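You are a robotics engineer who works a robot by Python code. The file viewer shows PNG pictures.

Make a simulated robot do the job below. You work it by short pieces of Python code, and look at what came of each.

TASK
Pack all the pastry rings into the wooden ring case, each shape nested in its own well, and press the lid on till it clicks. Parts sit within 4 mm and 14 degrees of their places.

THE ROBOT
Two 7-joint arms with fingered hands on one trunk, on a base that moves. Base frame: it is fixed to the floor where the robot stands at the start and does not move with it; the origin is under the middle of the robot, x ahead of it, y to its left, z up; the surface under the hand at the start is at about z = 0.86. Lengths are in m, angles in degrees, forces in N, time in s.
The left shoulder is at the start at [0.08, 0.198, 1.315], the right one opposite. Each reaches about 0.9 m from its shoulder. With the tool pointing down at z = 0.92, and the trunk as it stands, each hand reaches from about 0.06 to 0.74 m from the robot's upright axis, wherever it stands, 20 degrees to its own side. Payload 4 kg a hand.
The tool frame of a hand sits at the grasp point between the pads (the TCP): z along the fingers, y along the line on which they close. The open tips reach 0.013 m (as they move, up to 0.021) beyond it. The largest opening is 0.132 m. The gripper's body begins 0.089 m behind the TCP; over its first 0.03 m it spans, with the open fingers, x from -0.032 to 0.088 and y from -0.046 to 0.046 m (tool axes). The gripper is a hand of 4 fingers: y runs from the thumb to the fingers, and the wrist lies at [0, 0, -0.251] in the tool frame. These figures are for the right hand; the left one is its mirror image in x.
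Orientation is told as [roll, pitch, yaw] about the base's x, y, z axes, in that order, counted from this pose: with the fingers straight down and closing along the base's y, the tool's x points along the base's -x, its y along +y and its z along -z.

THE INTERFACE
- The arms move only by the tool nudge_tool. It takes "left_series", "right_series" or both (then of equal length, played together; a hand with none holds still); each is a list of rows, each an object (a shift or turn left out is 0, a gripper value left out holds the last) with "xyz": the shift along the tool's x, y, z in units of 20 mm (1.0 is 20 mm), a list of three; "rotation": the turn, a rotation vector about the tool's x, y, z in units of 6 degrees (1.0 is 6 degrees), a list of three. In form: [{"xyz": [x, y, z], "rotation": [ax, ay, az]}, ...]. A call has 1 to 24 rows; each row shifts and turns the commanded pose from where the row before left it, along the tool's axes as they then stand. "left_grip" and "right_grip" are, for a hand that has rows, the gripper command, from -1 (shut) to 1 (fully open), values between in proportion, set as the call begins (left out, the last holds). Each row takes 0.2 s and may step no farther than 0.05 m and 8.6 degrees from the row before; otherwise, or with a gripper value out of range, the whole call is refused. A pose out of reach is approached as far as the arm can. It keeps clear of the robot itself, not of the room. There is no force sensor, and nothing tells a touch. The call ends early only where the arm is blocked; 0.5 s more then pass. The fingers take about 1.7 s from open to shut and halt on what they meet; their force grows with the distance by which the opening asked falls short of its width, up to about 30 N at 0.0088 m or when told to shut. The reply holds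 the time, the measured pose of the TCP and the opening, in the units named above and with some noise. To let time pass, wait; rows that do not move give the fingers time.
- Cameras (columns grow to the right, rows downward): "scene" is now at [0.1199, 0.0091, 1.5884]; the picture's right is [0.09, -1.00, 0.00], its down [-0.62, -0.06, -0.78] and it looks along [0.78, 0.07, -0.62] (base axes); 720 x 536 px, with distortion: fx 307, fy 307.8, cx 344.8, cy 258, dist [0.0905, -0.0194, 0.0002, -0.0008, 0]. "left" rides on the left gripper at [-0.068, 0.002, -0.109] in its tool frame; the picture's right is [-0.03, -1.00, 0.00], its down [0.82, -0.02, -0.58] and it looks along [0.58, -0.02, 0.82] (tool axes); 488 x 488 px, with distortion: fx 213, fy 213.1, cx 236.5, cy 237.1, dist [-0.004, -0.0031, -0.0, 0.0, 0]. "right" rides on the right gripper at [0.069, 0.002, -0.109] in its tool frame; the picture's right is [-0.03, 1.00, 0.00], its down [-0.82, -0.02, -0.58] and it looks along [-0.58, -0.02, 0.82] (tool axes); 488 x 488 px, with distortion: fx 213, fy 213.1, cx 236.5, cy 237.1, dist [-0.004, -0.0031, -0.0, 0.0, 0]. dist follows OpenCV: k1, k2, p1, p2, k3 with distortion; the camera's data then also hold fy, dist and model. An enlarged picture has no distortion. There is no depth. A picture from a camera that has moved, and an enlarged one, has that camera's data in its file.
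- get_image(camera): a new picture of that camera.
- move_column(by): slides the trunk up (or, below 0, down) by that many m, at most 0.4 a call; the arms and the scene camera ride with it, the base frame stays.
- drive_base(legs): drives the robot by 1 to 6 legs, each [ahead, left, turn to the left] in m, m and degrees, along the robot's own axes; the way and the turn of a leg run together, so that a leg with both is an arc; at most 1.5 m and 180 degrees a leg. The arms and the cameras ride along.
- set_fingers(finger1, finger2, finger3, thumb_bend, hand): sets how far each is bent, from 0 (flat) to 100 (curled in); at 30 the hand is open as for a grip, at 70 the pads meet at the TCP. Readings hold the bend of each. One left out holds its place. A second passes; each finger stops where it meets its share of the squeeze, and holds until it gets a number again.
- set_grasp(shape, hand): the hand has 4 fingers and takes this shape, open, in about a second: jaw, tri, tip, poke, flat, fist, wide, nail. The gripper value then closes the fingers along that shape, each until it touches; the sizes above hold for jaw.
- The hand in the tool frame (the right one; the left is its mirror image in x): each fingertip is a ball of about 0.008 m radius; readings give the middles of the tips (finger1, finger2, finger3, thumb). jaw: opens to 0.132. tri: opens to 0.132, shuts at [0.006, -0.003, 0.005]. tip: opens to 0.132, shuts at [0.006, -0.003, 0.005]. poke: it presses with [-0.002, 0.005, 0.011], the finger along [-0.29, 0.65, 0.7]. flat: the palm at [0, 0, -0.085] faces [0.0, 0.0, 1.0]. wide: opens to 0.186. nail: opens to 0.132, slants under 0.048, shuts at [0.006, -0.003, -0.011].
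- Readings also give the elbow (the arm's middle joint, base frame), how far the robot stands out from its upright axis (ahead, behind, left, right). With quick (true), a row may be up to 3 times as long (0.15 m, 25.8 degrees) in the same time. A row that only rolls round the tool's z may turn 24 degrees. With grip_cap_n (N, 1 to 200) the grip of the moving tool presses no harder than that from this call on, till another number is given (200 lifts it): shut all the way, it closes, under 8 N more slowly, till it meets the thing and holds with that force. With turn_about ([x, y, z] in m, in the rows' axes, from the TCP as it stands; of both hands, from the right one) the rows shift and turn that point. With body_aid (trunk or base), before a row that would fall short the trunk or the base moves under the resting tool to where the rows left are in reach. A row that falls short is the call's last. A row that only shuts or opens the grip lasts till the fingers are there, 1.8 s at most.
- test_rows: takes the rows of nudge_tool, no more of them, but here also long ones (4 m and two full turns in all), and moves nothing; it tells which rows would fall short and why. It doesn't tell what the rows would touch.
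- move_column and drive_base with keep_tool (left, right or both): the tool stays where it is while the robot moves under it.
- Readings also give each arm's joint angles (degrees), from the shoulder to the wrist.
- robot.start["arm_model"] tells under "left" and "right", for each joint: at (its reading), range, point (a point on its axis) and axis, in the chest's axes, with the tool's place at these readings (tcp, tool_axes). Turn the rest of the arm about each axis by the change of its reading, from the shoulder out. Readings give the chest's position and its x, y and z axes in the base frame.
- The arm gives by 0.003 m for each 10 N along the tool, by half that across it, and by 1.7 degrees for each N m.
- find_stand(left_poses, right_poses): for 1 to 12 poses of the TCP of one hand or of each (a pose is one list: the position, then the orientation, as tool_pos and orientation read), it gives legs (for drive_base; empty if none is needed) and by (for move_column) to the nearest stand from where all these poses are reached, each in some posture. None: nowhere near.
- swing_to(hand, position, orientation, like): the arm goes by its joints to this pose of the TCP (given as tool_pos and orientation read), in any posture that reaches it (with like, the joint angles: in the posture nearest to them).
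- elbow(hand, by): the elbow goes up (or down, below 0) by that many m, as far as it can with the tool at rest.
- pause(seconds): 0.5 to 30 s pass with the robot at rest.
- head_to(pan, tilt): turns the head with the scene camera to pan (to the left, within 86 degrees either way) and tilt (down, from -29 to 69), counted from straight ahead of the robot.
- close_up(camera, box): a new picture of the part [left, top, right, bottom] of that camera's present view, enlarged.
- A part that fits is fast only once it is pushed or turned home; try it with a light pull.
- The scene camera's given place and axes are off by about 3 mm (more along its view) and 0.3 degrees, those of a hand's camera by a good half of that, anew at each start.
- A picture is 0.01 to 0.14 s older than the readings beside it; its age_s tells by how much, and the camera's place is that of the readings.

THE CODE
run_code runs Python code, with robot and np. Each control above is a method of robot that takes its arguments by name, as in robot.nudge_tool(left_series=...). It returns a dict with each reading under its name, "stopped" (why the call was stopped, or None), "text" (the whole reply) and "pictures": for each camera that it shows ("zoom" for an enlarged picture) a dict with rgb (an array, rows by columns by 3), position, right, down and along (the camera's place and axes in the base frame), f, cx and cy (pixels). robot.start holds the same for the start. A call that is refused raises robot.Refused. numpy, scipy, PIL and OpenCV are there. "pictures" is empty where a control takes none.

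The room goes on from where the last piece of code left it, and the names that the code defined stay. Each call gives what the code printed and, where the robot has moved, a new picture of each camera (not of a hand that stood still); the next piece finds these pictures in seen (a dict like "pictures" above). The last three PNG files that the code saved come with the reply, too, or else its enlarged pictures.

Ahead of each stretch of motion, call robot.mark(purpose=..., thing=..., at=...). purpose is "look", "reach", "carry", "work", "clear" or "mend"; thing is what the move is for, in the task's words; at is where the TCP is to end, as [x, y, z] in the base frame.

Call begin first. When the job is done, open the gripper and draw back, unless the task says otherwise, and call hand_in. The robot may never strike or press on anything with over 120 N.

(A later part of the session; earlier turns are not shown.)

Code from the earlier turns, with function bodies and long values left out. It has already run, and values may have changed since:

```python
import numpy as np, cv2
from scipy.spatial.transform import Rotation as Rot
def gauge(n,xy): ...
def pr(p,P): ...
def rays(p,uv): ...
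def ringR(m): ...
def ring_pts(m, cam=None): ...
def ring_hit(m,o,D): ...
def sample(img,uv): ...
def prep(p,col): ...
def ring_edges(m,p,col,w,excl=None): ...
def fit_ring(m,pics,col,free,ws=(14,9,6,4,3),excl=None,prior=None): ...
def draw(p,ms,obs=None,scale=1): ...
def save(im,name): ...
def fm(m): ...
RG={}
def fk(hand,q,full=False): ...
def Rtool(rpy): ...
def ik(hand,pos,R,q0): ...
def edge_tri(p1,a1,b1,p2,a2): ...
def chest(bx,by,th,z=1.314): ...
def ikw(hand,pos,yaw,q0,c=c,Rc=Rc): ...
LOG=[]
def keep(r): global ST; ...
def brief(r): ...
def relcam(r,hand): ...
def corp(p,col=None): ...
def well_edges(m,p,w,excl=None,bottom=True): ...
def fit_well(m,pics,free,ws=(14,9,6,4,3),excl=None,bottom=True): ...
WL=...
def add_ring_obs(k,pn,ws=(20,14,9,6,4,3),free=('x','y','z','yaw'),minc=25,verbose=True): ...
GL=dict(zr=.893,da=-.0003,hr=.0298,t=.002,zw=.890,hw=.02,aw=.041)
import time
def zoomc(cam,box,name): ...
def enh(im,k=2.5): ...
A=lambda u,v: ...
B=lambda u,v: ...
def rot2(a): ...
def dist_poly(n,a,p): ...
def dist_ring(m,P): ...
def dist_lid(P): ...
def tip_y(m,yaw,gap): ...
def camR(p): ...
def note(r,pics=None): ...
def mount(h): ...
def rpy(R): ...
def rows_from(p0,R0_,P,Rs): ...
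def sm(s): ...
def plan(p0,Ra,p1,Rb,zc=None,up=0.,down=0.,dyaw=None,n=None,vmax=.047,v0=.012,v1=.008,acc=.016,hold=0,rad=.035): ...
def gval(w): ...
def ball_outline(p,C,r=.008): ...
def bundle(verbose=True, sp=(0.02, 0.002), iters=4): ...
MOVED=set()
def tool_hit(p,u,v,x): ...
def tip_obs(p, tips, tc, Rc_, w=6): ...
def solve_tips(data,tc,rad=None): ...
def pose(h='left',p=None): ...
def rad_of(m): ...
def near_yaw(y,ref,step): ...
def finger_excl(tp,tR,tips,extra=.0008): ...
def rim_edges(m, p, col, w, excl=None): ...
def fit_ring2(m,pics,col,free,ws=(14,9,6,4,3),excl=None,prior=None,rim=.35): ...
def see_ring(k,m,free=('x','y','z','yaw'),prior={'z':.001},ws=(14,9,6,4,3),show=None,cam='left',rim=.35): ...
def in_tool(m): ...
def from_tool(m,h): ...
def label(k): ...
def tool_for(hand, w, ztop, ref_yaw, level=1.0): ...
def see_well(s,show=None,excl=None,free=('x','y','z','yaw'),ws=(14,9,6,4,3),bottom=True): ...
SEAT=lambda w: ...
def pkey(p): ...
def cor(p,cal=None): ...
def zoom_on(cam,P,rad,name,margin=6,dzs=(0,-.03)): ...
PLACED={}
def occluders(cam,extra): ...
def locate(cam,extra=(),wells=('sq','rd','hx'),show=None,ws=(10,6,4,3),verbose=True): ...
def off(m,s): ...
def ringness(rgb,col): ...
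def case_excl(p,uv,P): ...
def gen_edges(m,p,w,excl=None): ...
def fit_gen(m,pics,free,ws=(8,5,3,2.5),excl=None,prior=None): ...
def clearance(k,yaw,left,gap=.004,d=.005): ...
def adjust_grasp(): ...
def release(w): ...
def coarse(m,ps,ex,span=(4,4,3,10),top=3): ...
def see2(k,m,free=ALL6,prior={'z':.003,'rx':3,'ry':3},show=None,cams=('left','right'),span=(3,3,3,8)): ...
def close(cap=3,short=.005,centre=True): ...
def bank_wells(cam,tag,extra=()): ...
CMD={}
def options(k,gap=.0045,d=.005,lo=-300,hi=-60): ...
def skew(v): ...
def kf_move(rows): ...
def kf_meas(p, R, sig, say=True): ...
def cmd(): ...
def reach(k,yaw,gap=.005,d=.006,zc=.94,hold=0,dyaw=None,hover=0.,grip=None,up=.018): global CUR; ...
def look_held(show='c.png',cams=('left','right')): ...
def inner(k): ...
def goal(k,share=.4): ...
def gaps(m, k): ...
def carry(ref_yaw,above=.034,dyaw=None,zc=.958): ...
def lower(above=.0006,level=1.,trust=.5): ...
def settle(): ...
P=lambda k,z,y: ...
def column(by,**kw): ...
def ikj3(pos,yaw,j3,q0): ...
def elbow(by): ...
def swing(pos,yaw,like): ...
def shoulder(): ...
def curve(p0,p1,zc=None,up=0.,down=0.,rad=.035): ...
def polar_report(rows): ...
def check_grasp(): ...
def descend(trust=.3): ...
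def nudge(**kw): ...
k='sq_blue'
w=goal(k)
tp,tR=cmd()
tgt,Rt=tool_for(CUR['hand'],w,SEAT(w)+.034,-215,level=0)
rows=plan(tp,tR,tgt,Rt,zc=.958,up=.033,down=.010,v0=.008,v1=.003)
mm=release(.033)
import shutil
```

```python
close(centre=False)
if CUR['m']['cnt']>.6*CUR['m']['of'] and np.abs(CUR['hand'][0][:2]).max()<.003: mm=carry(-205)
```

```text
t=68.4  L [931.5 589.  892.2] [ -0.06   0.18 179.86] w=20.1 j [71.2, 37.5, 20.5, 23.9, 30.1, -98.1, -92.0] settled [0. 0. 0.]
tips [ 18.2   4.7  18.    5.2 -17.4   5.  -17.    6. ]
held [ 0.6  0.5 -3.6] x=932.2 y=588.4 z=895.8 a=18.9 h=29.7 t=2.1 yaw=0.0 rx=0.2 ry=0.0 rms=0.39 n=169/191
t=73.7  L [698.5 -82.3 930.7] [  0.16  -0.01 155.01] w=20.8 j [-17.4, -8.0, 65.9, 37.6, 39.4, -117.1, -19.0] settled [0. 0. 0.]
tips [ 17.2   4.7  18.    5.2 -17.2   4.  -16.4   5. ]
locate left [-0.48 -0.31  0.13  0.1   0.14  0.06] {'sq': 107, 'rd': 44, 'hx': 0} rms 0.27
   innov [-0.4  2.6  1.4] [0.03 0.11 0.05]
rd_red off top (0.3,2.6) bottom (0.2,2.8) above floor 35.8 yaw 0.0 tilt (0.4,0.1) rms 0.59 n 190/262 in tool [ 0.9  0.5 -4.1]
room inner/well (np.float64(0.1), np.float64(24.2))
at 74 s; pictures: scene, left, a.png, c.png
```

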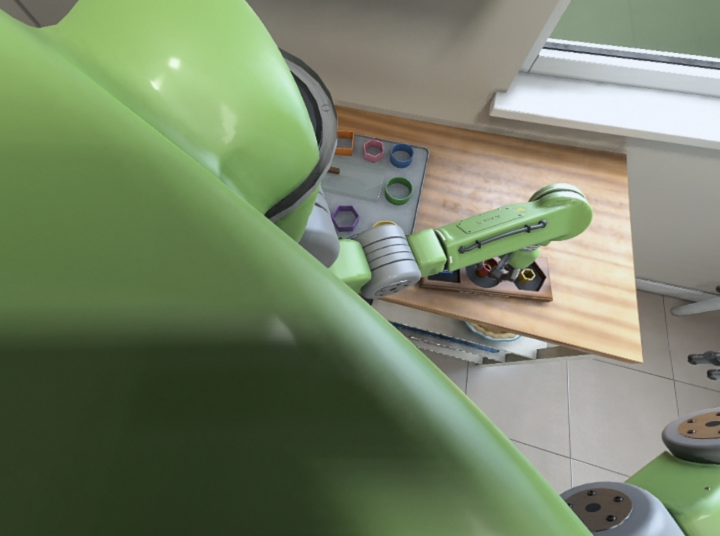

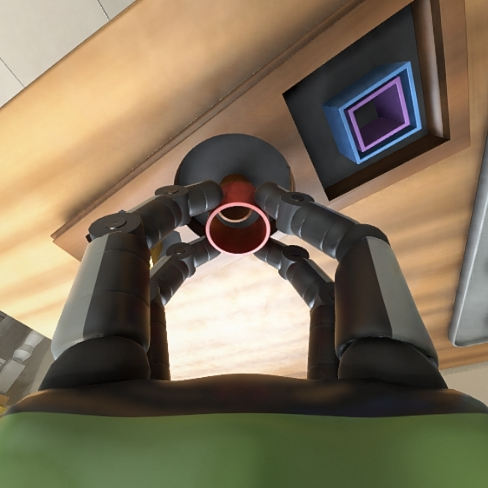

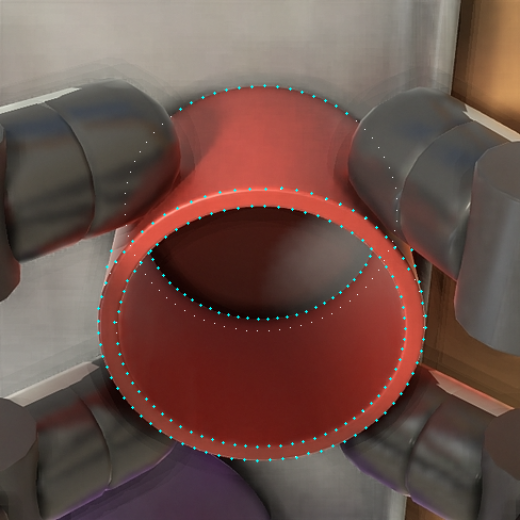

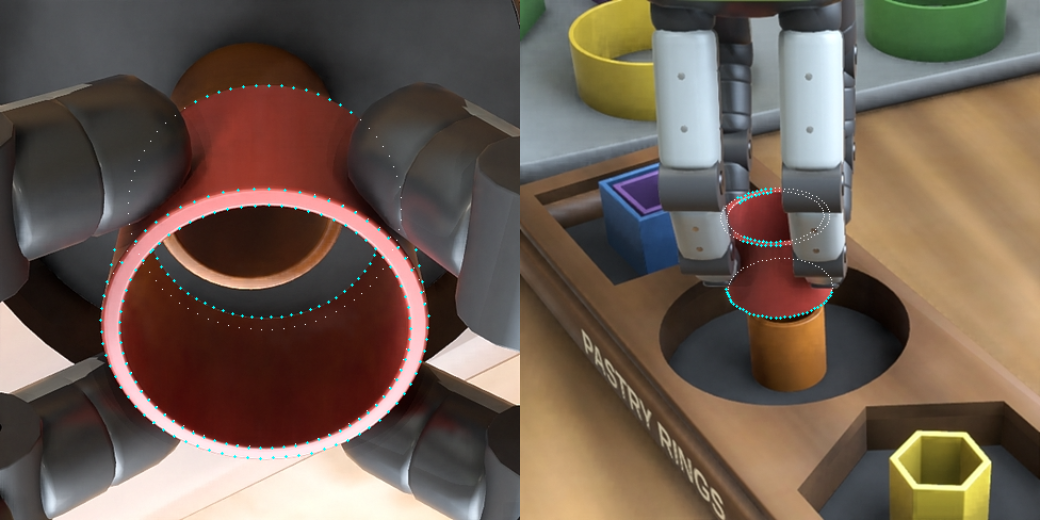

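```python
print((cmd()[0]-pose()[0])*1000);mm=lower(trust=.6)
```

```text
[ 0.0693 -1.1648 -0.4433]
t=75.7  L [698.5 -87.5 894.9] [  0.44   0.17 155.03] w=20.9 j [-17.6, -5.1, 59.3, 36.6, 35.7, -109.8, -22.6] settled [0. 0. 0.]
locate left [ 0.06 -0.08  0.18  0.09 -0.01 -0.02] {'sq': 54, 'rd': 30, 'hx': 2} rms 0.14
   innov [ 0.1 -2.  -0.3] [-0.03  0.13  0.02]
rd_red off top (0.7,-2.6) bottom (0.6,-2.3) above floor 0.3 yaw 0.0 tilt (0.5,0.2) rms 0.61 n 168/221 in tool [ 1.1  0.5 -4.2]
room inner/well (np.float64(0.4), np.float64(24.7))
at 76 s; pictures: scene, left, c.png
```

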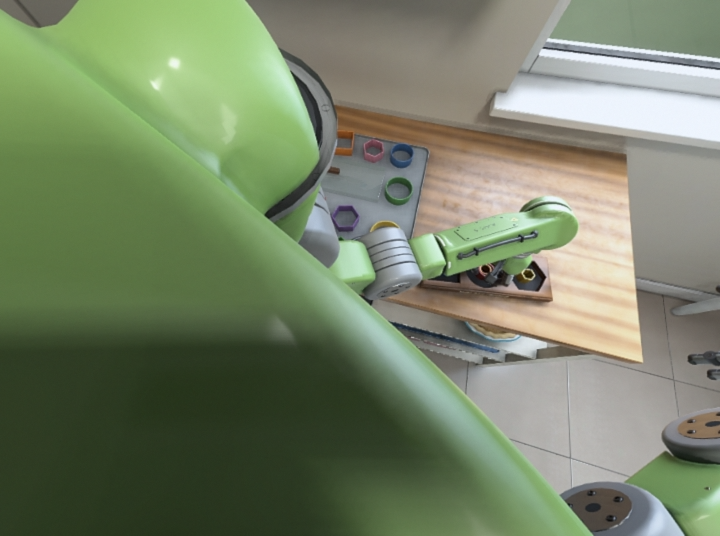

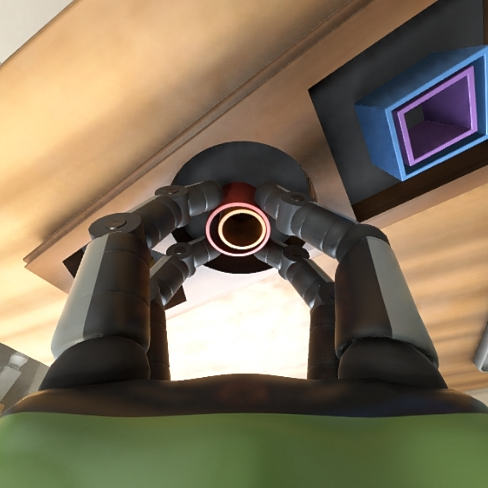

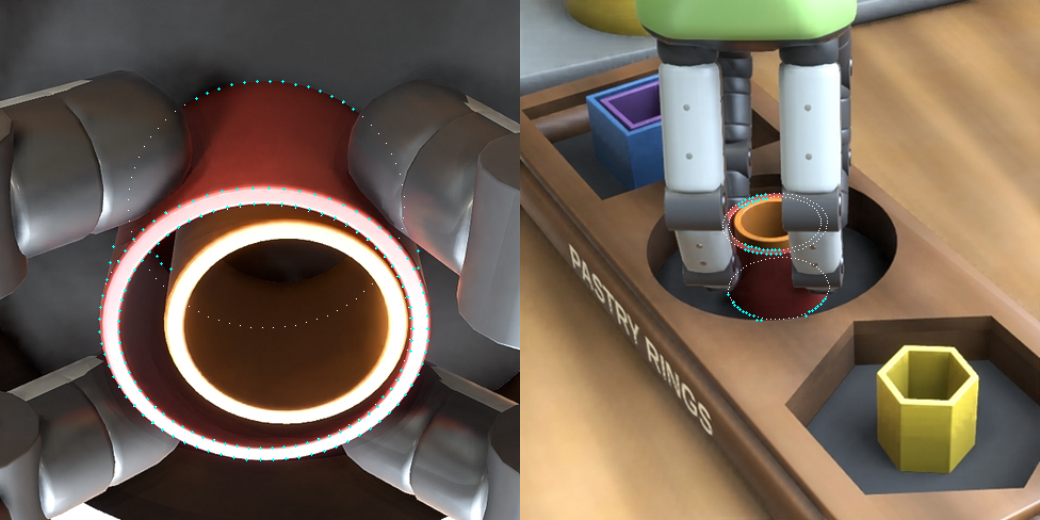

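```python
mm=lower(above=.0005,trust=.3,level=1.)
for r in LOG[-9:]: print(r['time_s'],r['left_tool_pos'],r['left_orientation'],r['left_joint angles'],r['chest position'],r['chest axes'][2])
```

```text
t=76.2  L [698.6 -85.6 895.1] [  0.78   0.55 154.91] w=20.9 j [-17.4, -6.5, 60.0, 37.6, 35.8, -109.7, -22.8] settled [0. 0. 0.]
locate left [ 0.56 -0.72 -0.51  0.19  0.06 -0.14] {'sq': 55, 'rd': 27, 'hx': 0} rms 0.16
   innov [-0.3 -0.6 -0. ] [0.02 0.21 0.03]
rd_red off top (-0.0,0.4) bottom (-0.0,0.2) above floor 0.5 yaw 0.0 tilt (-0.4,-0.0) rms 0.60 n 184/233 in tool [ 1.   0.5 -4.2]
room inner/well (np.float64(1.9), np.float64(26.8))
53.5 [0.8599, 0.5809, 0.894] [-0.1, -0.1, 124.4] [74.9, 15.4, 30.7, 47.3, 37.8, -114.1, -143.5] [0.2684, 0.1897, 1.4167] [0.0025, -0.0006, 1.0]
58.1 [0.679, 0.0113, 0.9304] [0.0, 0.1, 145.7] [-11.7, -30.3, 70.7, 59.6, 43.3, -124.1, -30.0] [0.2679, 0.1873, 1.4146] [0.0017, -0.002, 1.0]
61.0 [0.6824, 0.0153, 0.897] [0.3, 0.1, 145.9] [-11.0, -28.4, 65.2, 59.0, 39.8, -117.5, -34.3] [0.2677, 0.1874, 1.4146] [0.0016, -0.0019, 1.0]
62.1 [0.6807, 0.0151, 0.8954] [0.3, 0.0, 145.9] [-10.9, -28.3, 65.1, 58.9, 39.7, -117.4, -34.4] [0.2679, 0.1874, 1.4146] [0.0018, -0.0019, 1.0]
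67.3 [0.9319, 0.5896, 0.8901] [-0.1, 0.2, 179.9] [71.2, 37.9, 20.1, 23.8, 30.0, -97.9, -92.2] [0.2687, 0.1893, 1.4144] [0.0028, -0.0006, 1.0]
68.4 [0.9307, 0.5888, 0.8917] [0.0, 0.1, 179.9] [71.2, 37.5, 20.5, 23.9, 30.1, -98.1, -92.0] [0.2687, 0.1894, 1.4144] [0.0028, -0.0004, 1.0]
73.7 [0.698, -0.0823, 0.9297] [0.3, -0.2, 155.1] [-17.4, -8.0, 65.9, 37.6, 39.4, -117.1, -19.0] [0.267, 0.187, 1.4148] [0.002, -0.0023, 1.0]
75.7 [0.6977, -0.0876, 0.894] [0.5, 0.1, 154.9] [-17.6, -5.1, 59.3, 36.6, 35.7, -109.8, -22.6] [0.2669, 0.187, 1.4148] [0.0019, -0.0023, 1.0]
76.2 [0.6976, -0.0848, 0.893] [0.8, 0.5, 155.1] [-17.4, -6.5, 60.0, 37.6, 35.8, -109.7, -22.8] [0.2669, 0.1872, 1.4148] [0.0019, -0.0022, 1.0]
at 76 s; pictures: scene, left, c.png
```

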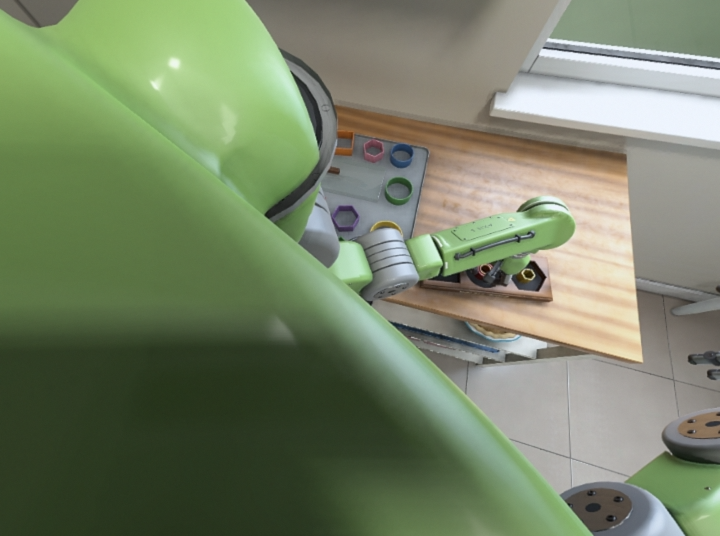

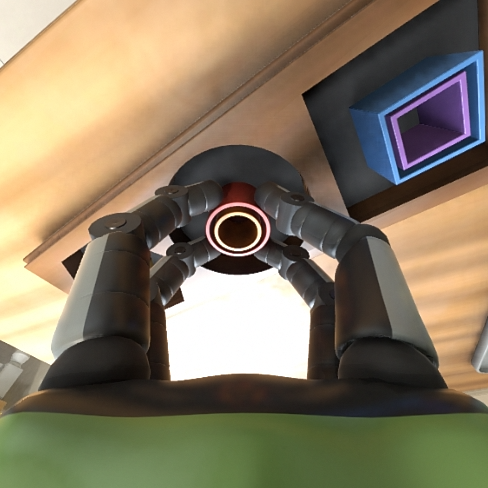

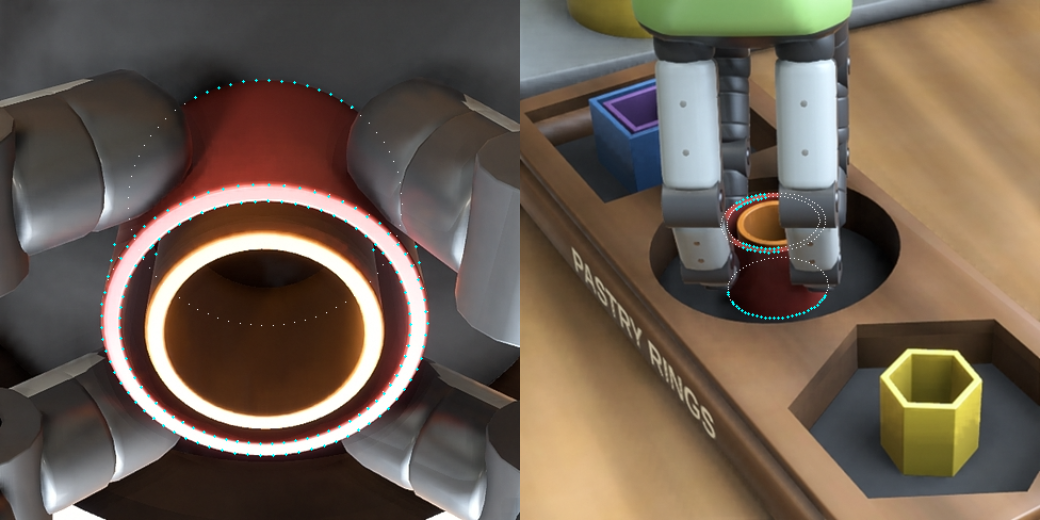

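```python
mm=release(.0368)
def base_leg(sh,hd):
    b=np.array(ST['robot x, y, heading']);nb=np.array(sh)-rot2(hd)@[.0805,.196];th=np.radians(hd-b[2])
    d=rot2(-b[2])@(nb-b[:2]);v=rot2(-np.degrees(th)/2)@d/(np.sinc(th/2/np.pi))
    back=lambda P:np.r_[b[:2]+rot2(b[2])@rot2(-hd)@(np.array(P[:2])-nb),P[2]]
    return [float(v[0]),float(v[1]),float(hd-b[2])],nb,back
def drive(leg,**kw):
    r=keep(robot.drive_base(legs=[leg],**kw));time.sleep(.8);note(r,{h:robot.get_image(camera=h)['pictures'][h] for h in ('left','right')});p,R=pose()
    R=Rot.from_matrix([R,Rtool(r['left_orientation'])]).mean().as_matrix()
    CMD['p']=(p+np.array(r['left_tool_pos']))/2;CMD['R']=R;CMD['P']=np.diag([.0015]*3+[np.radians(.2)]*3)**2;CMD['pre']=(CMD['p'].copy(),CMD['R'].copy(),CMD['P'].copy());CMD['moved']=True
    print(r['time_s'],r['stopped'],r['robot x, y, heading'],r['left_tool_pos'],r['left_orientation'],'right',r['right_tool_pos'],'shoulder',shoulder());return r
def prepare(k,yaw,gap,d):
    global CUR
    left=[j for j in RG if j not in MOVED];c=clearance(k,yaw,left,gap,d);print(k,'clearance %.1f to %s, contact %.1f open %.1f'%(c[0]*1e3,c[1],(c[2]-.008)*2e3,(c[3]-.008)*2e3))
    CUR=dict(k=k,yaw=yaw,d=d,wc=(c[2]-.008)*2,wo=(c[3]-.008)*2)
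k='hx_orange';m=RG[k];yaw=m['yaw']-120;prepare(k,yaw,.005,.006)
leg,nb,back=base_leg([.26,.135],-25);P=back([m['x'],m['y'],.935]);print(leg,nb,P,shoulder())
tp,tR=cmd();rows=plan(tp,tR,P,Rtool([0,0,yaw-leg[2]]),zc=.936,up=.02,down=0);print(len(rows),polar_report(rows),robot.test_rows(left_series=rows)['text'][:30])
```

```text
t=77.5  L [698.7 -85.7 895.2] [  0.77   0.55 154.9 ] w=37.0 j [-17.4, -6.5, 60.0, 37.6, 35.8, -109.7, -22.9] settled [0. 0. 0.]
PLACED rd_red off top (0.0,0.4) bottom (-0.2,0.6) above floor 0.3 yaw 0.0 tilt (0.4,0.4) rms 0.59 n 193/251
   inner rd_orange off top (0.9,0.0) bottom (0.9,0.0) above floor 0.2 yaw 0.0 tilt (0.0,0.0) rms 0.61 n 134/168
hx_orange clearance 8.7 to sq_red, contact 25.2 open 36.8
[-0.02802049158021689, -0.25542357256131876, 14.100000000000001] [ 0.1042 -0.0086] [0.896  0.4231 0.935 ] [0.4504 0.2905]
15 0.45/-17/915 0.45/-14/933 0.44/-8/936 0.44/-2/936 0.44/4/936 0.44/10/936 0.44/16/936 0.44/23/936 0.44/29/936 0.44/35/936 0.45/41/936 0.45/47/936 0.46/51/936 0.46/54/936 0.46/56/935 every row is in reach
left fin
at 78 s; pictures: scene, left, c.png
```

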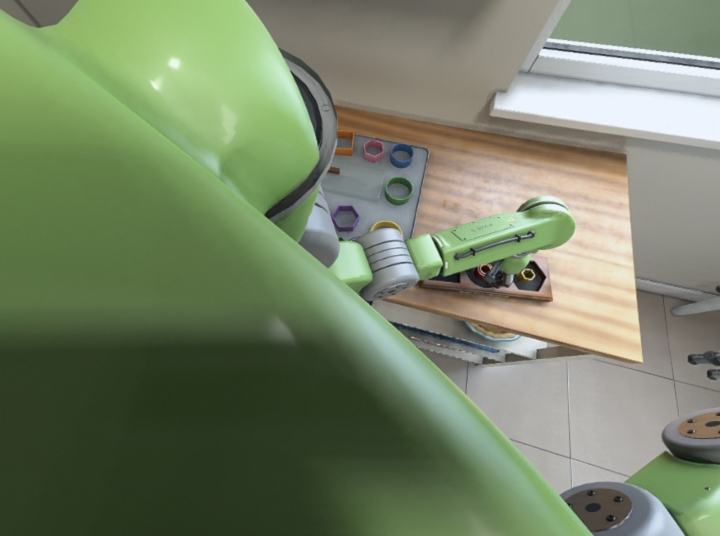

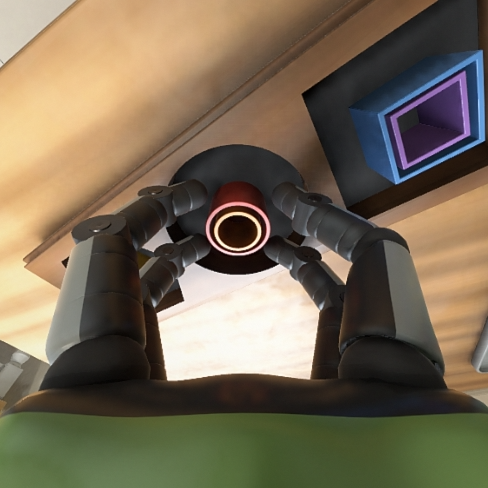

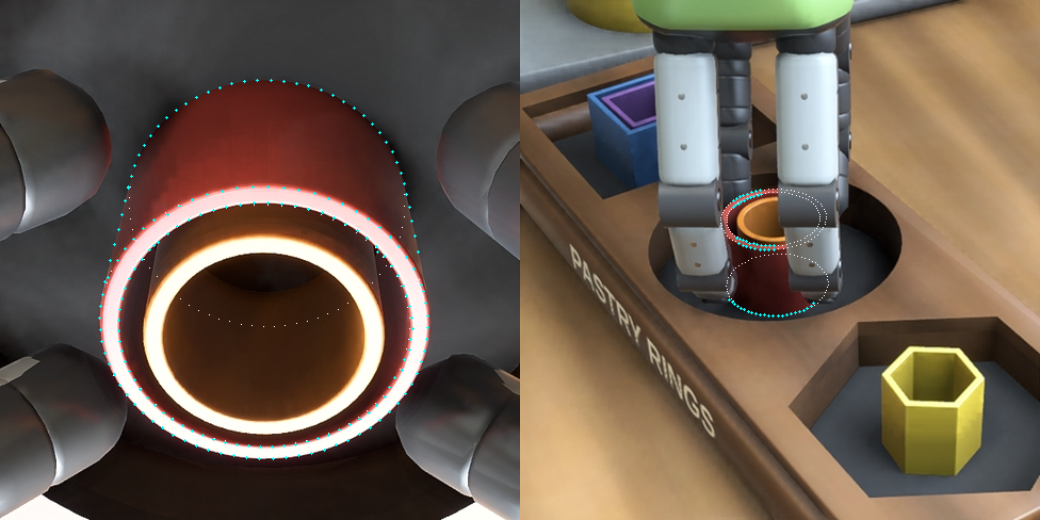

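```python
rows=plan(tp,tR,P,Rtool([0,0,yaw-leg[2]]),zc=.94,up=.027,down=0,v0=.006);print(polar_report(rows))
robot.mark(purpose='reach',thing=label(k),at=[m['x'],m['y'],.894])
r=nudge(left_series=rows);assert not r['stopped']
zoomc('left',[0,0,488,488],'l6_all')
r=drive(leg)
tp,tR=pose();print(tp-[m['x'],m['y'],0],rpy(tR)[2]-yaw)
h=check_grasp()
```

```text
0.45/-17/908 0.45/-16/932 0.44/-11/940 0.44/-5/940 0.44/1/940 0.44/6/940 0.44/12/940 0.44/18/940 0.44/24/940 0.44/30/940 0.44/36/940 0.45/42/940 0.45/47/940 0.46/51/940 0.46/54/938 0.46/56/935
t=81.7  L [895.2 419.5 935.8] [   0.21   -0.26 -126.44] w=37.5 j [55.9, -4.6, 67.1, 31.7, 38.8, -115.5, -14.6] settled [0. 0. 0.]
84.3 None [0.1054, -0.0168, -25.1] [0.6569, 0.3607, 0.9364] [0.1, 0.1, -112.3] right [0.5747, -0.4959, 1.091] shoulder [0.2576 0.1275]
[-0.0041 -0.01    0.9374] 0.12044356118553878
ring in tool [ 8.9  0.9 43. ] yaw err -0.2 rms 0.34 n 222/222
at 84 s; pictures: scene, right, left, a.png
```

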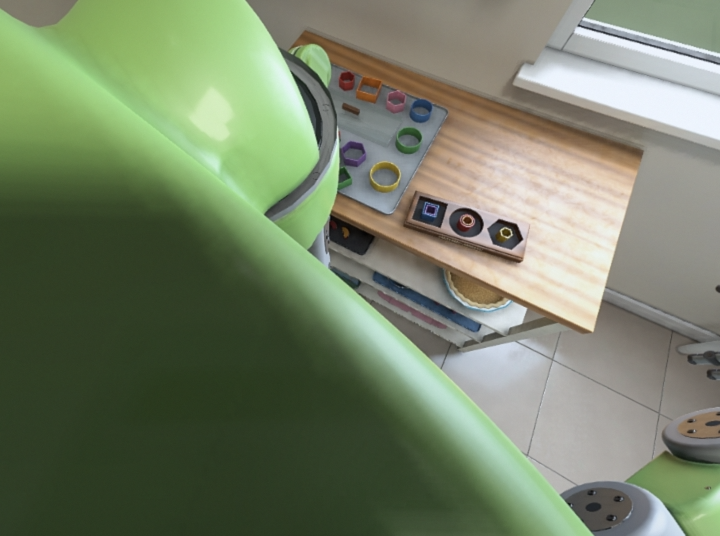

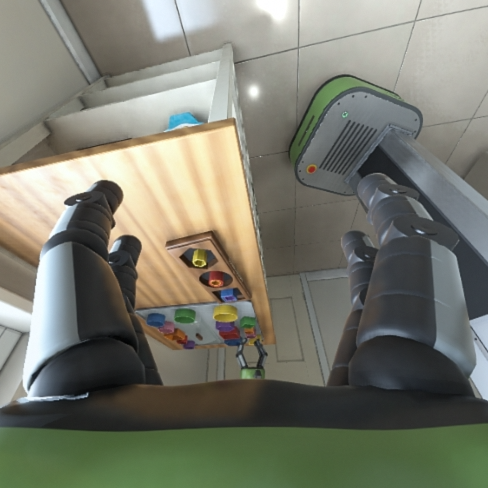

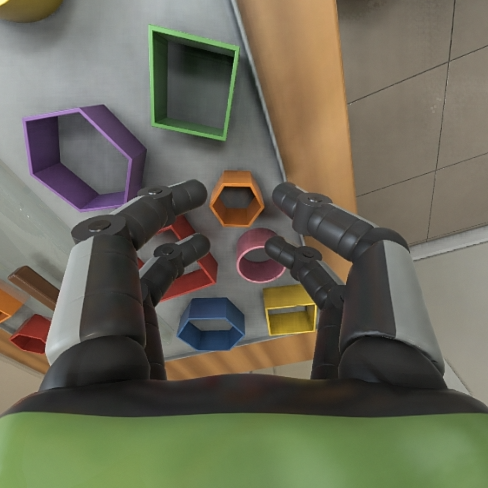

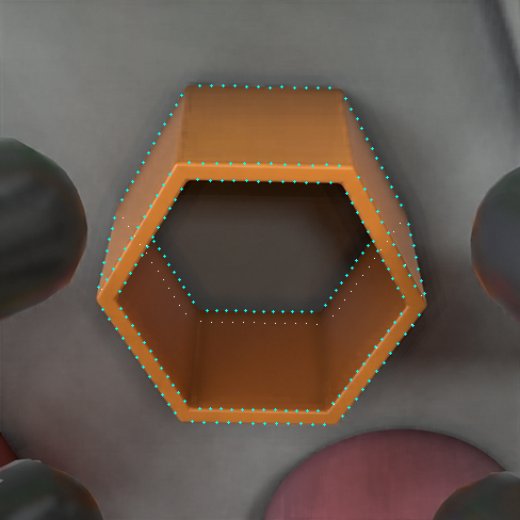

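```python
def descend(trust=.3):
    k=CUR['k'];mm=CUR['m'];m=RG[k];tp,tR=pose();sh=np.array([m[f]-mm[f] for f in 'xyz']);kf_meas(tp+sh,tR,.001,say=False);cp,cR=cmd()
    tp=tp+sh;tp=tp+trust*(cp-tp);tgt=np.array([m['x'],m['y'],m['z']-CUR['d']+.005]);Rt=Rtool([0,0,CUR['yaw']+mm['yaw']-m['yaw']])
    fz=np.array([.1,.35,.68,.92,1]);fs=np.array([.5,.95,1,1,1]);rv=Rot.from_matrix(cR.T@Rt).as_rotvec()
    P=[np.r_[tp[:2]+(tgt-tp)[:2]*b,tp[2]+(tgt-tp)[2]*a] for a,b in zip(fz,fs)]
    nudge(left_series=rows_from(tp,cR,P,[cR@Rot.from_rotvec(rv*b).as_matrix() for b in fs]))
    h=check_grasp();tp,tR=pose();kf_meas(tp+np.array([m[f]-CUR['m'][f] for f in 'xyz']),tR,.001);return h
def close(cap=3,short=.005,centre=True,ztol=.003):
    k=CUR['k'];h=in_tool(CUR['m'])[0];d=h-[0,0,.005-CUR['d']];d[2]=d[2]*.7 if abs(d[2])>ztol else 0;d[:2]=d[:2]*.8 if np.linalg.norm(d[:2])>.0018 else 0
    rows=([{'xyz':(d/.02).round(4).tolist()}] if centre and np.abs(d).max()>0 else [])+[{'xyz':[0,0,0]}]
    r=nudge(left_series=rows,left_grip=gval(max(0,CUR['wc']-short)),grip_cap_n=cap);print('tips',(np.array(r['left_fingertips'])[:,1:]*1000).ravel())
    mm=see2(k,dict(CUR['m'],rx=0,ry=0),cams=('left',),prior={'z':.001,'rx':1,'ry':1},show='a.png');CUR['m']=mm;CUR['hand']=in_tool(mm);MOVED.add(k)
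    print('held',(CUR['hand'][0]*1000).round(1),fm(mm))
    return mm['cnt']>.55*mm['of'] and np.abs(CUR['hand'][0][:2]).max()<.004
h=descend()
if np.abs(h[:2]).max()<.003 and abs(h[2])<.004: close()
```

```text
t=85.7  L [662.3 370.3 893.1] [   0.07   -0.04 -112.31] w=37.5 j [56.4, 0.2, 58.1, 30.2, 34.3, -107.0, -19.5] settled [0. 0. 0.]
ring in tool [-1.7  0.3 -2.2] yaw err -0.2 rms 0.37 n 213/217
   innov [ 0.4  2.  -1. ] [-0.07 -0.05 -0.31]
t=86.9  L [662.7 370.7 893.4] [   0.07   -0.05 -112.31] w=24.0 j [56.4, 0.3, 58.0, 30.2, 34.3, -107.1, -19.5] settled [0. 0. 0.]
tips [ 20.    5.1  17.4   4.7 -17.8   4.  -19.9   4.7]
held [-1.9 -0.1 -2. ] x=661.9 y=368.9 z=895.4 a=18.9 h=29.7 t=2.1 yaw=8.7 rx=0.5 ry=-0.2 rms=0.53 n=182/197
at 87 s; pictures: scene, left, a.png
```

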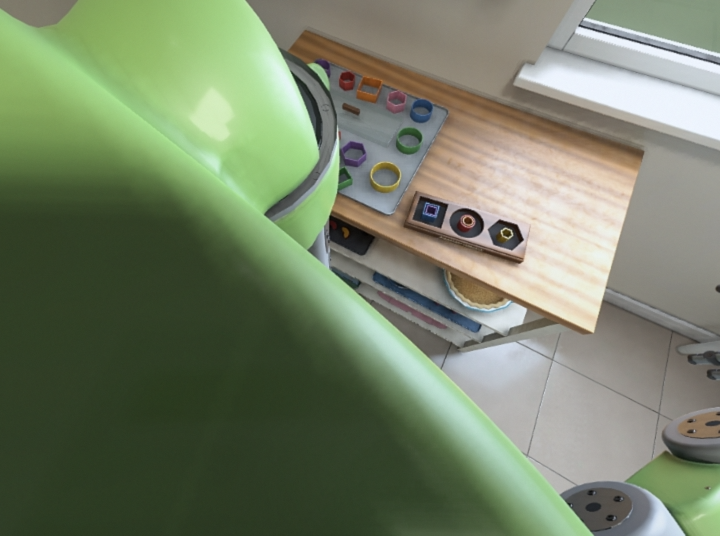

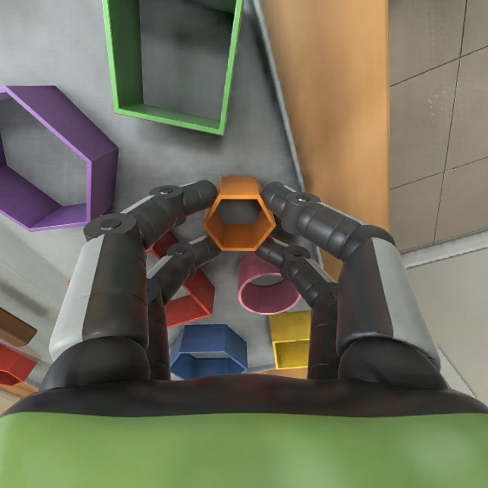

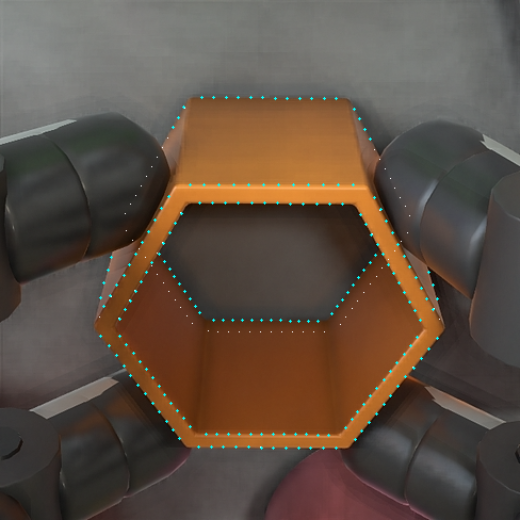

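```python
CUR['goal']=None;CUR['goal']=goal('hx_orange',.55);print(gaps(dict(CUR['m'],**{f:CUR['goal'][f] for f in ('x','y','yaw')},rx=0,ry=0),'hx_orange'))
mm=carry(-173)
```

```text
(np.float64(1.7), np.float64(20.5))
t=91.2  L [ 717.4 -188.1  930.9] [  -0.07    0.19 -175.12] w=24.0 j [-9.6, 28.2, 40.7, 17.6, 32.5, -104.1, -17.7] settled [0. 0. 0.]
tips [ 20.    5.1  17.6   4.3 -17.8   4.  -19.9   4.7]
locate left [ 1.57 -0.6   0.05  0.17 -0.13 -0.03] {'sq': 40, 'rd': 58, 'hx': 28} rms 0.38
   innov [-0.2 -0.2 -0.3] [-0.06 -0.02  0.07]
hx_orange off top (-0.6,0.4) bottom (-0.2,0.2) above floor 33.9 yaw -3.4 tilt (-0.4,-0.8) rms 0.56 n 278/308 in tool [-1.6 -0.  -2.1]
room inner/well (np.float64(1.1), np.float64(21.2))
at 91 s; pictures: scene, left, c.png
```

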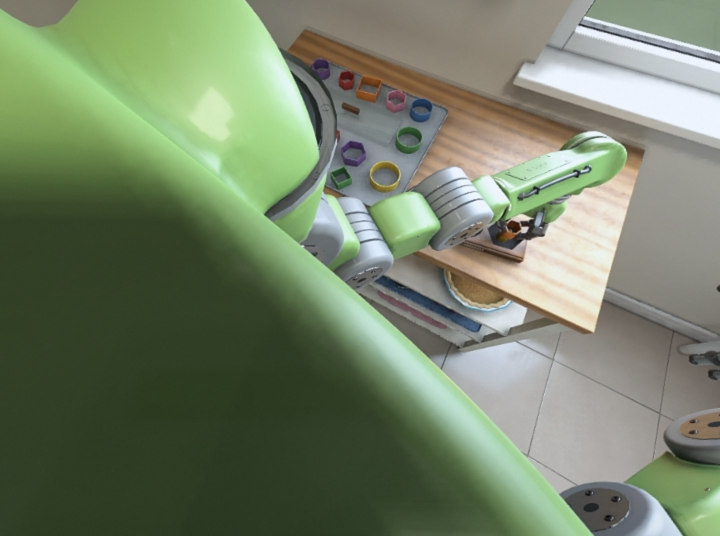

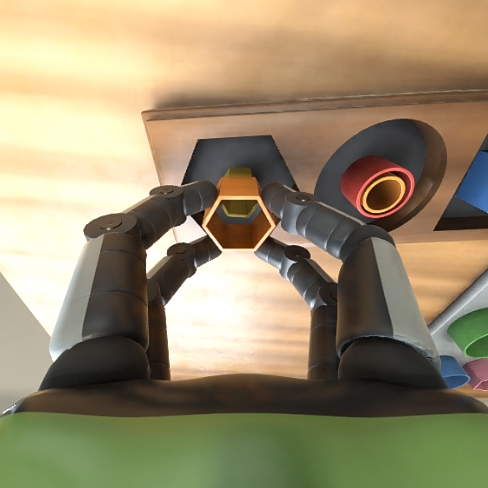

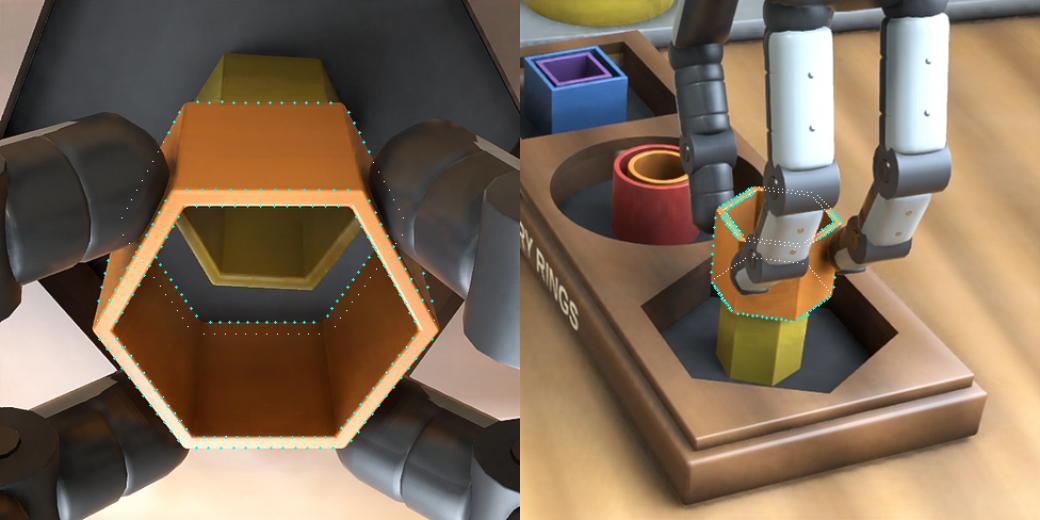

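```python
mm=lower(trust=.5)
```

```text
t=93.0  L [ 716.9 -186.4  898.3] [  -0.3    -0.49 -175.11] w=24.0 j [-9.4, 32.3, 32.5, 16.6, 30.1, -98.2, -20.6] settled [0. 0. 0.]
locate left [ 1.15 -0.74  0.06  0.12  0.    0.02] {'sq': 13, 'rd': 56, 'hx': 39} rms 0.31
   innov [-0.3  1.3  0.7] [-0.09 -0.14  0.28]
hx_orange off top (-1.0,1.9) bottom (-0.9,1.9) above floor 1.4 yaw -3.3 tilt (-0.1,-0.1) rms 0.38 n 250/262 in tool [-1.6  0.  -2.2]
room inner/well (np.float64(1.6), np.float64(19.4))
at 93 s; pictures: scene, left, c.png
```

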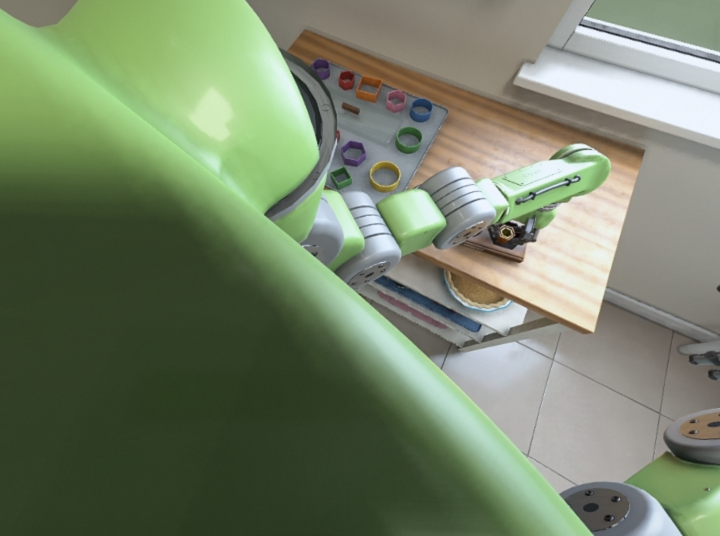

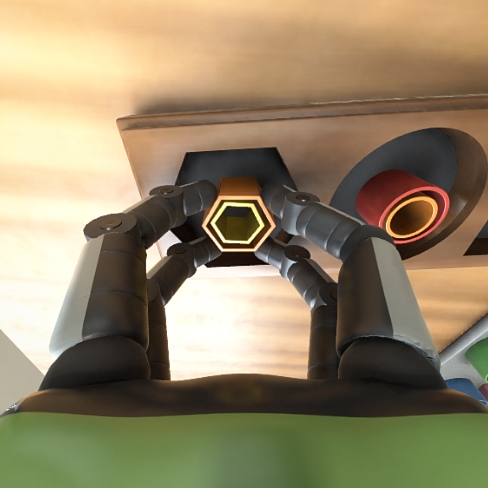

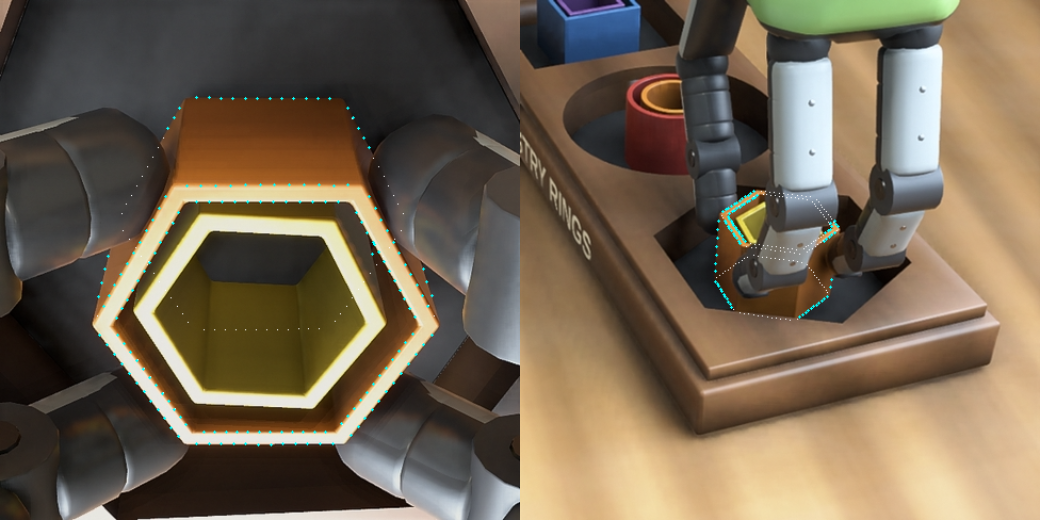

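```python
CUR['goal']=dict(WL['hx'],yaw=WL['hx']['yaw']-.7)
mm=lower(above=.0005,trust=.3)
def err(mm,k): w=WL[k[:2]];return np.hypot(mm['x']-w['x'],mm['y']-w['y'])
if err(mm,'hx')<.0015: mm=release(.035)
options('sq_green');options('rd_pink');options('sq_yellow')
```

```text
t=93.7  L [ 717.8 -186.3  896.3] [  -0.53   -0.66 -172.81] w=23.9 j [-9.5, 33.7, 31.2, 15.8, 29.8, -97.5, -18.5] settled [0. 0. 0.]
locate left [-0.22 -0.38 -0.8   0.16 -0.16 -0.01] {'sq': 14, 'rd': 52, 'hx': 47} rms 0.32
   innov [-0.3  0.7 -0. ] [-0.1   0.   -0.23]
hx_orange off top (-0.2,0.2) bottom (-0.4,0.2) above floor 0.4 yaw -1.2 tilt (0.0,0.3) rms 0.43 n 246/250 in tool [-1.7  0.  -2.3]
room inner/well (np.float64(0.9), np.float64(21.5))
t=95.1  L [ 717.8 -186.3  896.1] [  -0.53   -0.66 -172.73] w=34.6 j [-9.5, 33.8, 31.1, 15.7, 29.8, -97.4, -18.4] settled [0. 0. 0.]
PLACED hx_orange off top (-0.1,0.3) bottom (-0.2,0.3) above floor 0.2 yaw -1.0 tilt (0.1,0.3) rms 0.43 n 266/271
   inner hx_yellow off top (-1.3,1.1) bottom (-1.3,1.1) above floor 0.1 yaw -6.6 tilt (0.0,0.0) rms 0.51 n 166/172
sq_green 24 -257 corner 13 | -212 flat 13 | -167 corner 31 | -122 flat 11 | -77 corner 13
rd_pink 24 -285  2(sq_re) | -270  6 | -255  3(sq_re) | -240  2(sq_re) | -225  6 | -210  14 | -195  17 | -180  16 | -165  15 | -150  11 | -135  5 | -120  2(sq_re) | -105  2(sq_re) | -90  6 | -75  3(sq_re)
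sq_yellow 29 -281 flat 6 | -236 corner 7 | -191 flat 17 | -146 corner 19 | -101 flat 6
at 95 s; pictures: scene, left, c.png
```

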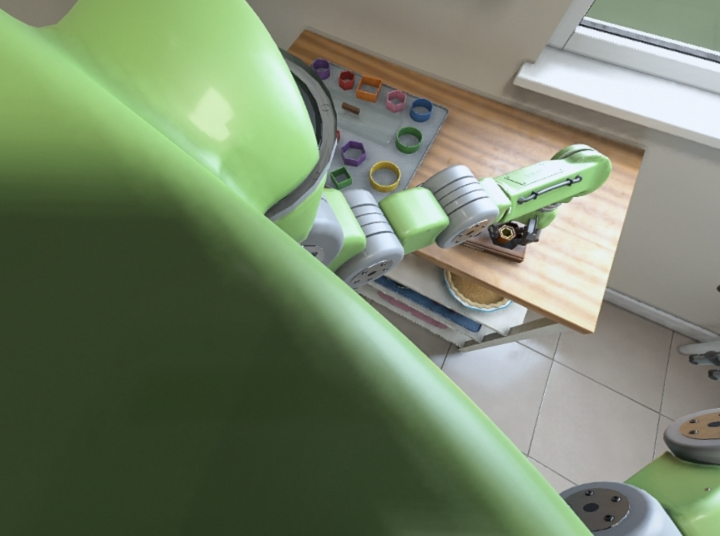

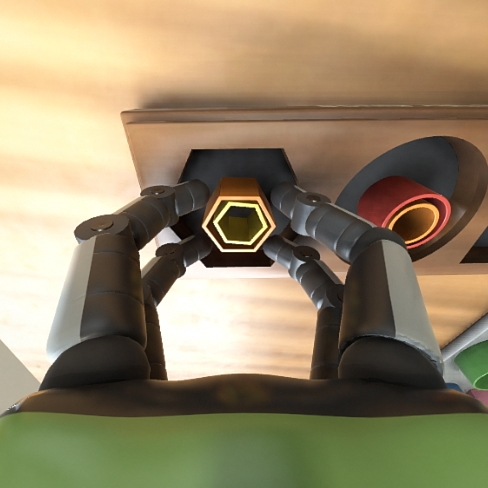

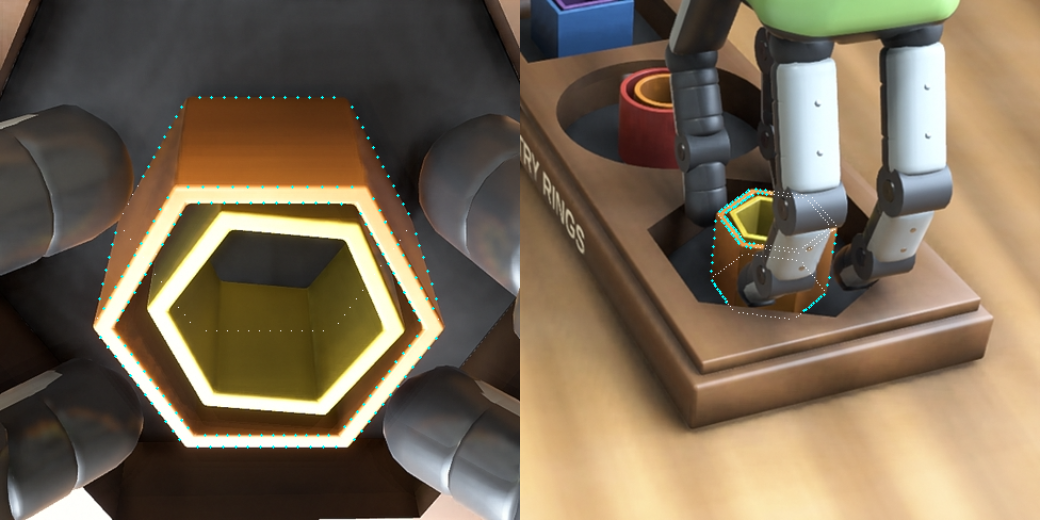

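```python
lib14=r'''
def finger_pts(w,tips=None):
    y=w/2+.008;sl=np.radians(np.interp(y,[.01,.028,.05,.074],[45,39,20,-10]));s=np.linspace(0,.024,9)
    return np.array([[sx*.018,sy*(y+t*np.sin(sl)),.005-t*np.cos(sl)] for sx in(-1,1) for sy in(-1,1) for t in s])
def room(p,R,w,k=None):
    P=p+finger_pts(w)@R.T;inw=np.max([-dist_poly(q['n'],q['a'],(P[:,:2]-[q['x'],q['y']])@rot2(q['yaw'])) for q in WL.values()],0)
    dz=P[:,2]-GL['zw'];dc=np.where(inw>0,np.hypot(inw,np.clip(dz,0,None)),dz)-.008
    dr=[np.hypot(np.clip(dist_ring(q,P[:,:2]),0,None),np.clip(P[:,2]-q['z'],0,None)).min()-.008 for j,q in PLACED.items() if k is None or j[:2]!=k[:2]]
    return dc.min(),min(dr)
def min_above(wrel,ref=None,margin=.001):
    k=CUR['k'];w=goal(k)
    for ab in np.arange(.0005,.012,.00025):
        p,R=tool_for(CUR['hand'],w,SEAT(w)+ab,rpy(pose()[1])[2] if ref is None else ref)
        c=[room(p,R,x,k) for x in (CUR['wc'],wrel)]
        if min(a for a,b in c)>margin: break
    print('release %.1f mm above the floor; room to other rings %.1f'%(ab*1e3,min(b for a,b in c)*1e3));return ab
def reach(k,yaw,gap=.005,d=.005,zc=.94,dyaw=None,hover=0.,grip=None,up=.025):
    m=RG[k];prepare(k,yaw,gap,d)
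    tp,tR=cmd();tgt=np.array([m['x'],m['y'],m['z']-d+.005+hover])
    rows=plan(tp,tR,tgt,Rtool([0,0,yaw]),zc=zc,up=up,down=max(.006,.021-hover),dyaw=dyaw,v0=.008,v1=.004)
    if len(rows)>24: rows=plan(tp,tR,tgt,Rtool([0,0,yaw]),zc=zc,up=up,down=max(.006,.021-hover),dyaw=dyaw,v0=.012,v1=.006,vmax=.0492,acc=.024)
    t=robot.test_rows(left_series=rows)['text'];assert t.startswith('every row'),t
    robot.mark(purpose='reach',thing=label(k),at=(tgt-[0,0,hover]).tolist())
    kw={} if grip=='keep' else dict(left_grip=gval(grip or CUR['wo']))
    r=nudge(left_series=rows,**kw);assert not r['stopped']
    h=check_grasp();tp,tR=pose();kf_meas(tp+np.array([m[f]-CUR['m'][f] for f in 'xyz']),tR,.001);return h
def descend(trust=.5,opening=False):
    k=CUR['k'];mm=CUR['m'];m=RG[k];tp,tR=pose();sh=np.array([m[f]-mm[f] for f in 'xyz']);kf_meas(tp+sh,tR,.001,say=False);cp,cR=cmd()
    tp=tp+sh;tp=tp+trust*(cp-tp);tgt=np.array([m['x'],m['y'],m['z']-CUR['d']+.005]);Rt=Rtool([0,0,CUR['yaw']+mm['yaw']-m['yaw']])
    fz=np.array([.06,.25,.6,.9,1]);fs=np.array([.5,.95,1,1,1]);rv=Rot.from_matrix(cR.T@Rt).as_rotvec()
    P=[np.r_[tp[:2]+(tgt-tp)[:2]*b,tp[2]+(tgt-tp)[2]*a] for a,b in zip(fz,fs)]
    nudge(left_series=rows_from(tp,cR,P,[cR@Rot.from_rotvec(rv*b).as_matrix() for b in fs]),**(dict(left_grip=gval(CUR['wo'])) if opening else {}))
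    h=check_grasp();tp,tR=pose();kf_meas(tp+np.array([m[f]-CUR['m'][f] for f in 'xyz']),tR,.001);return h
'''
open('lib14.py','w').write(lib14); exec(lib14)
tp,tR=pose();print([np.round(room(tp,tR,w_,'hx_orange'),4) for w_ in (.035,.04,.045,.052)])
h=reach('sq_green',RG['sq_green']['yaw']-225,gap=.005,d=.005,hover=.028,grip='keep')
```

```text
[array([0.0006, 0.0382]), array([-0.0011,  0.0361]), array([-0.0029,  0.0346]), array([-0.0053,  0.0325])]
sq_green clearance 30.8 to rd_yellow, contact 38.2 open 52.2
t=98.9  L [658.7 288.5 922. ] [  -0.09    0.13 -166.99] w=35.1 j [46.9, -13.1, 67.8, 40.8, 39.3, -117.1, -59.5] settled [0. 0. 0.]
ring in tool [ 0.1 -0.2 26.7] yaw err -0.2 rms 0.55 n 160/177
   innov [-0.1 -0.3 -1.3] [ 0.11 -0.11 -0.24]
at 99 s; pictures: scene, left, a.png
```

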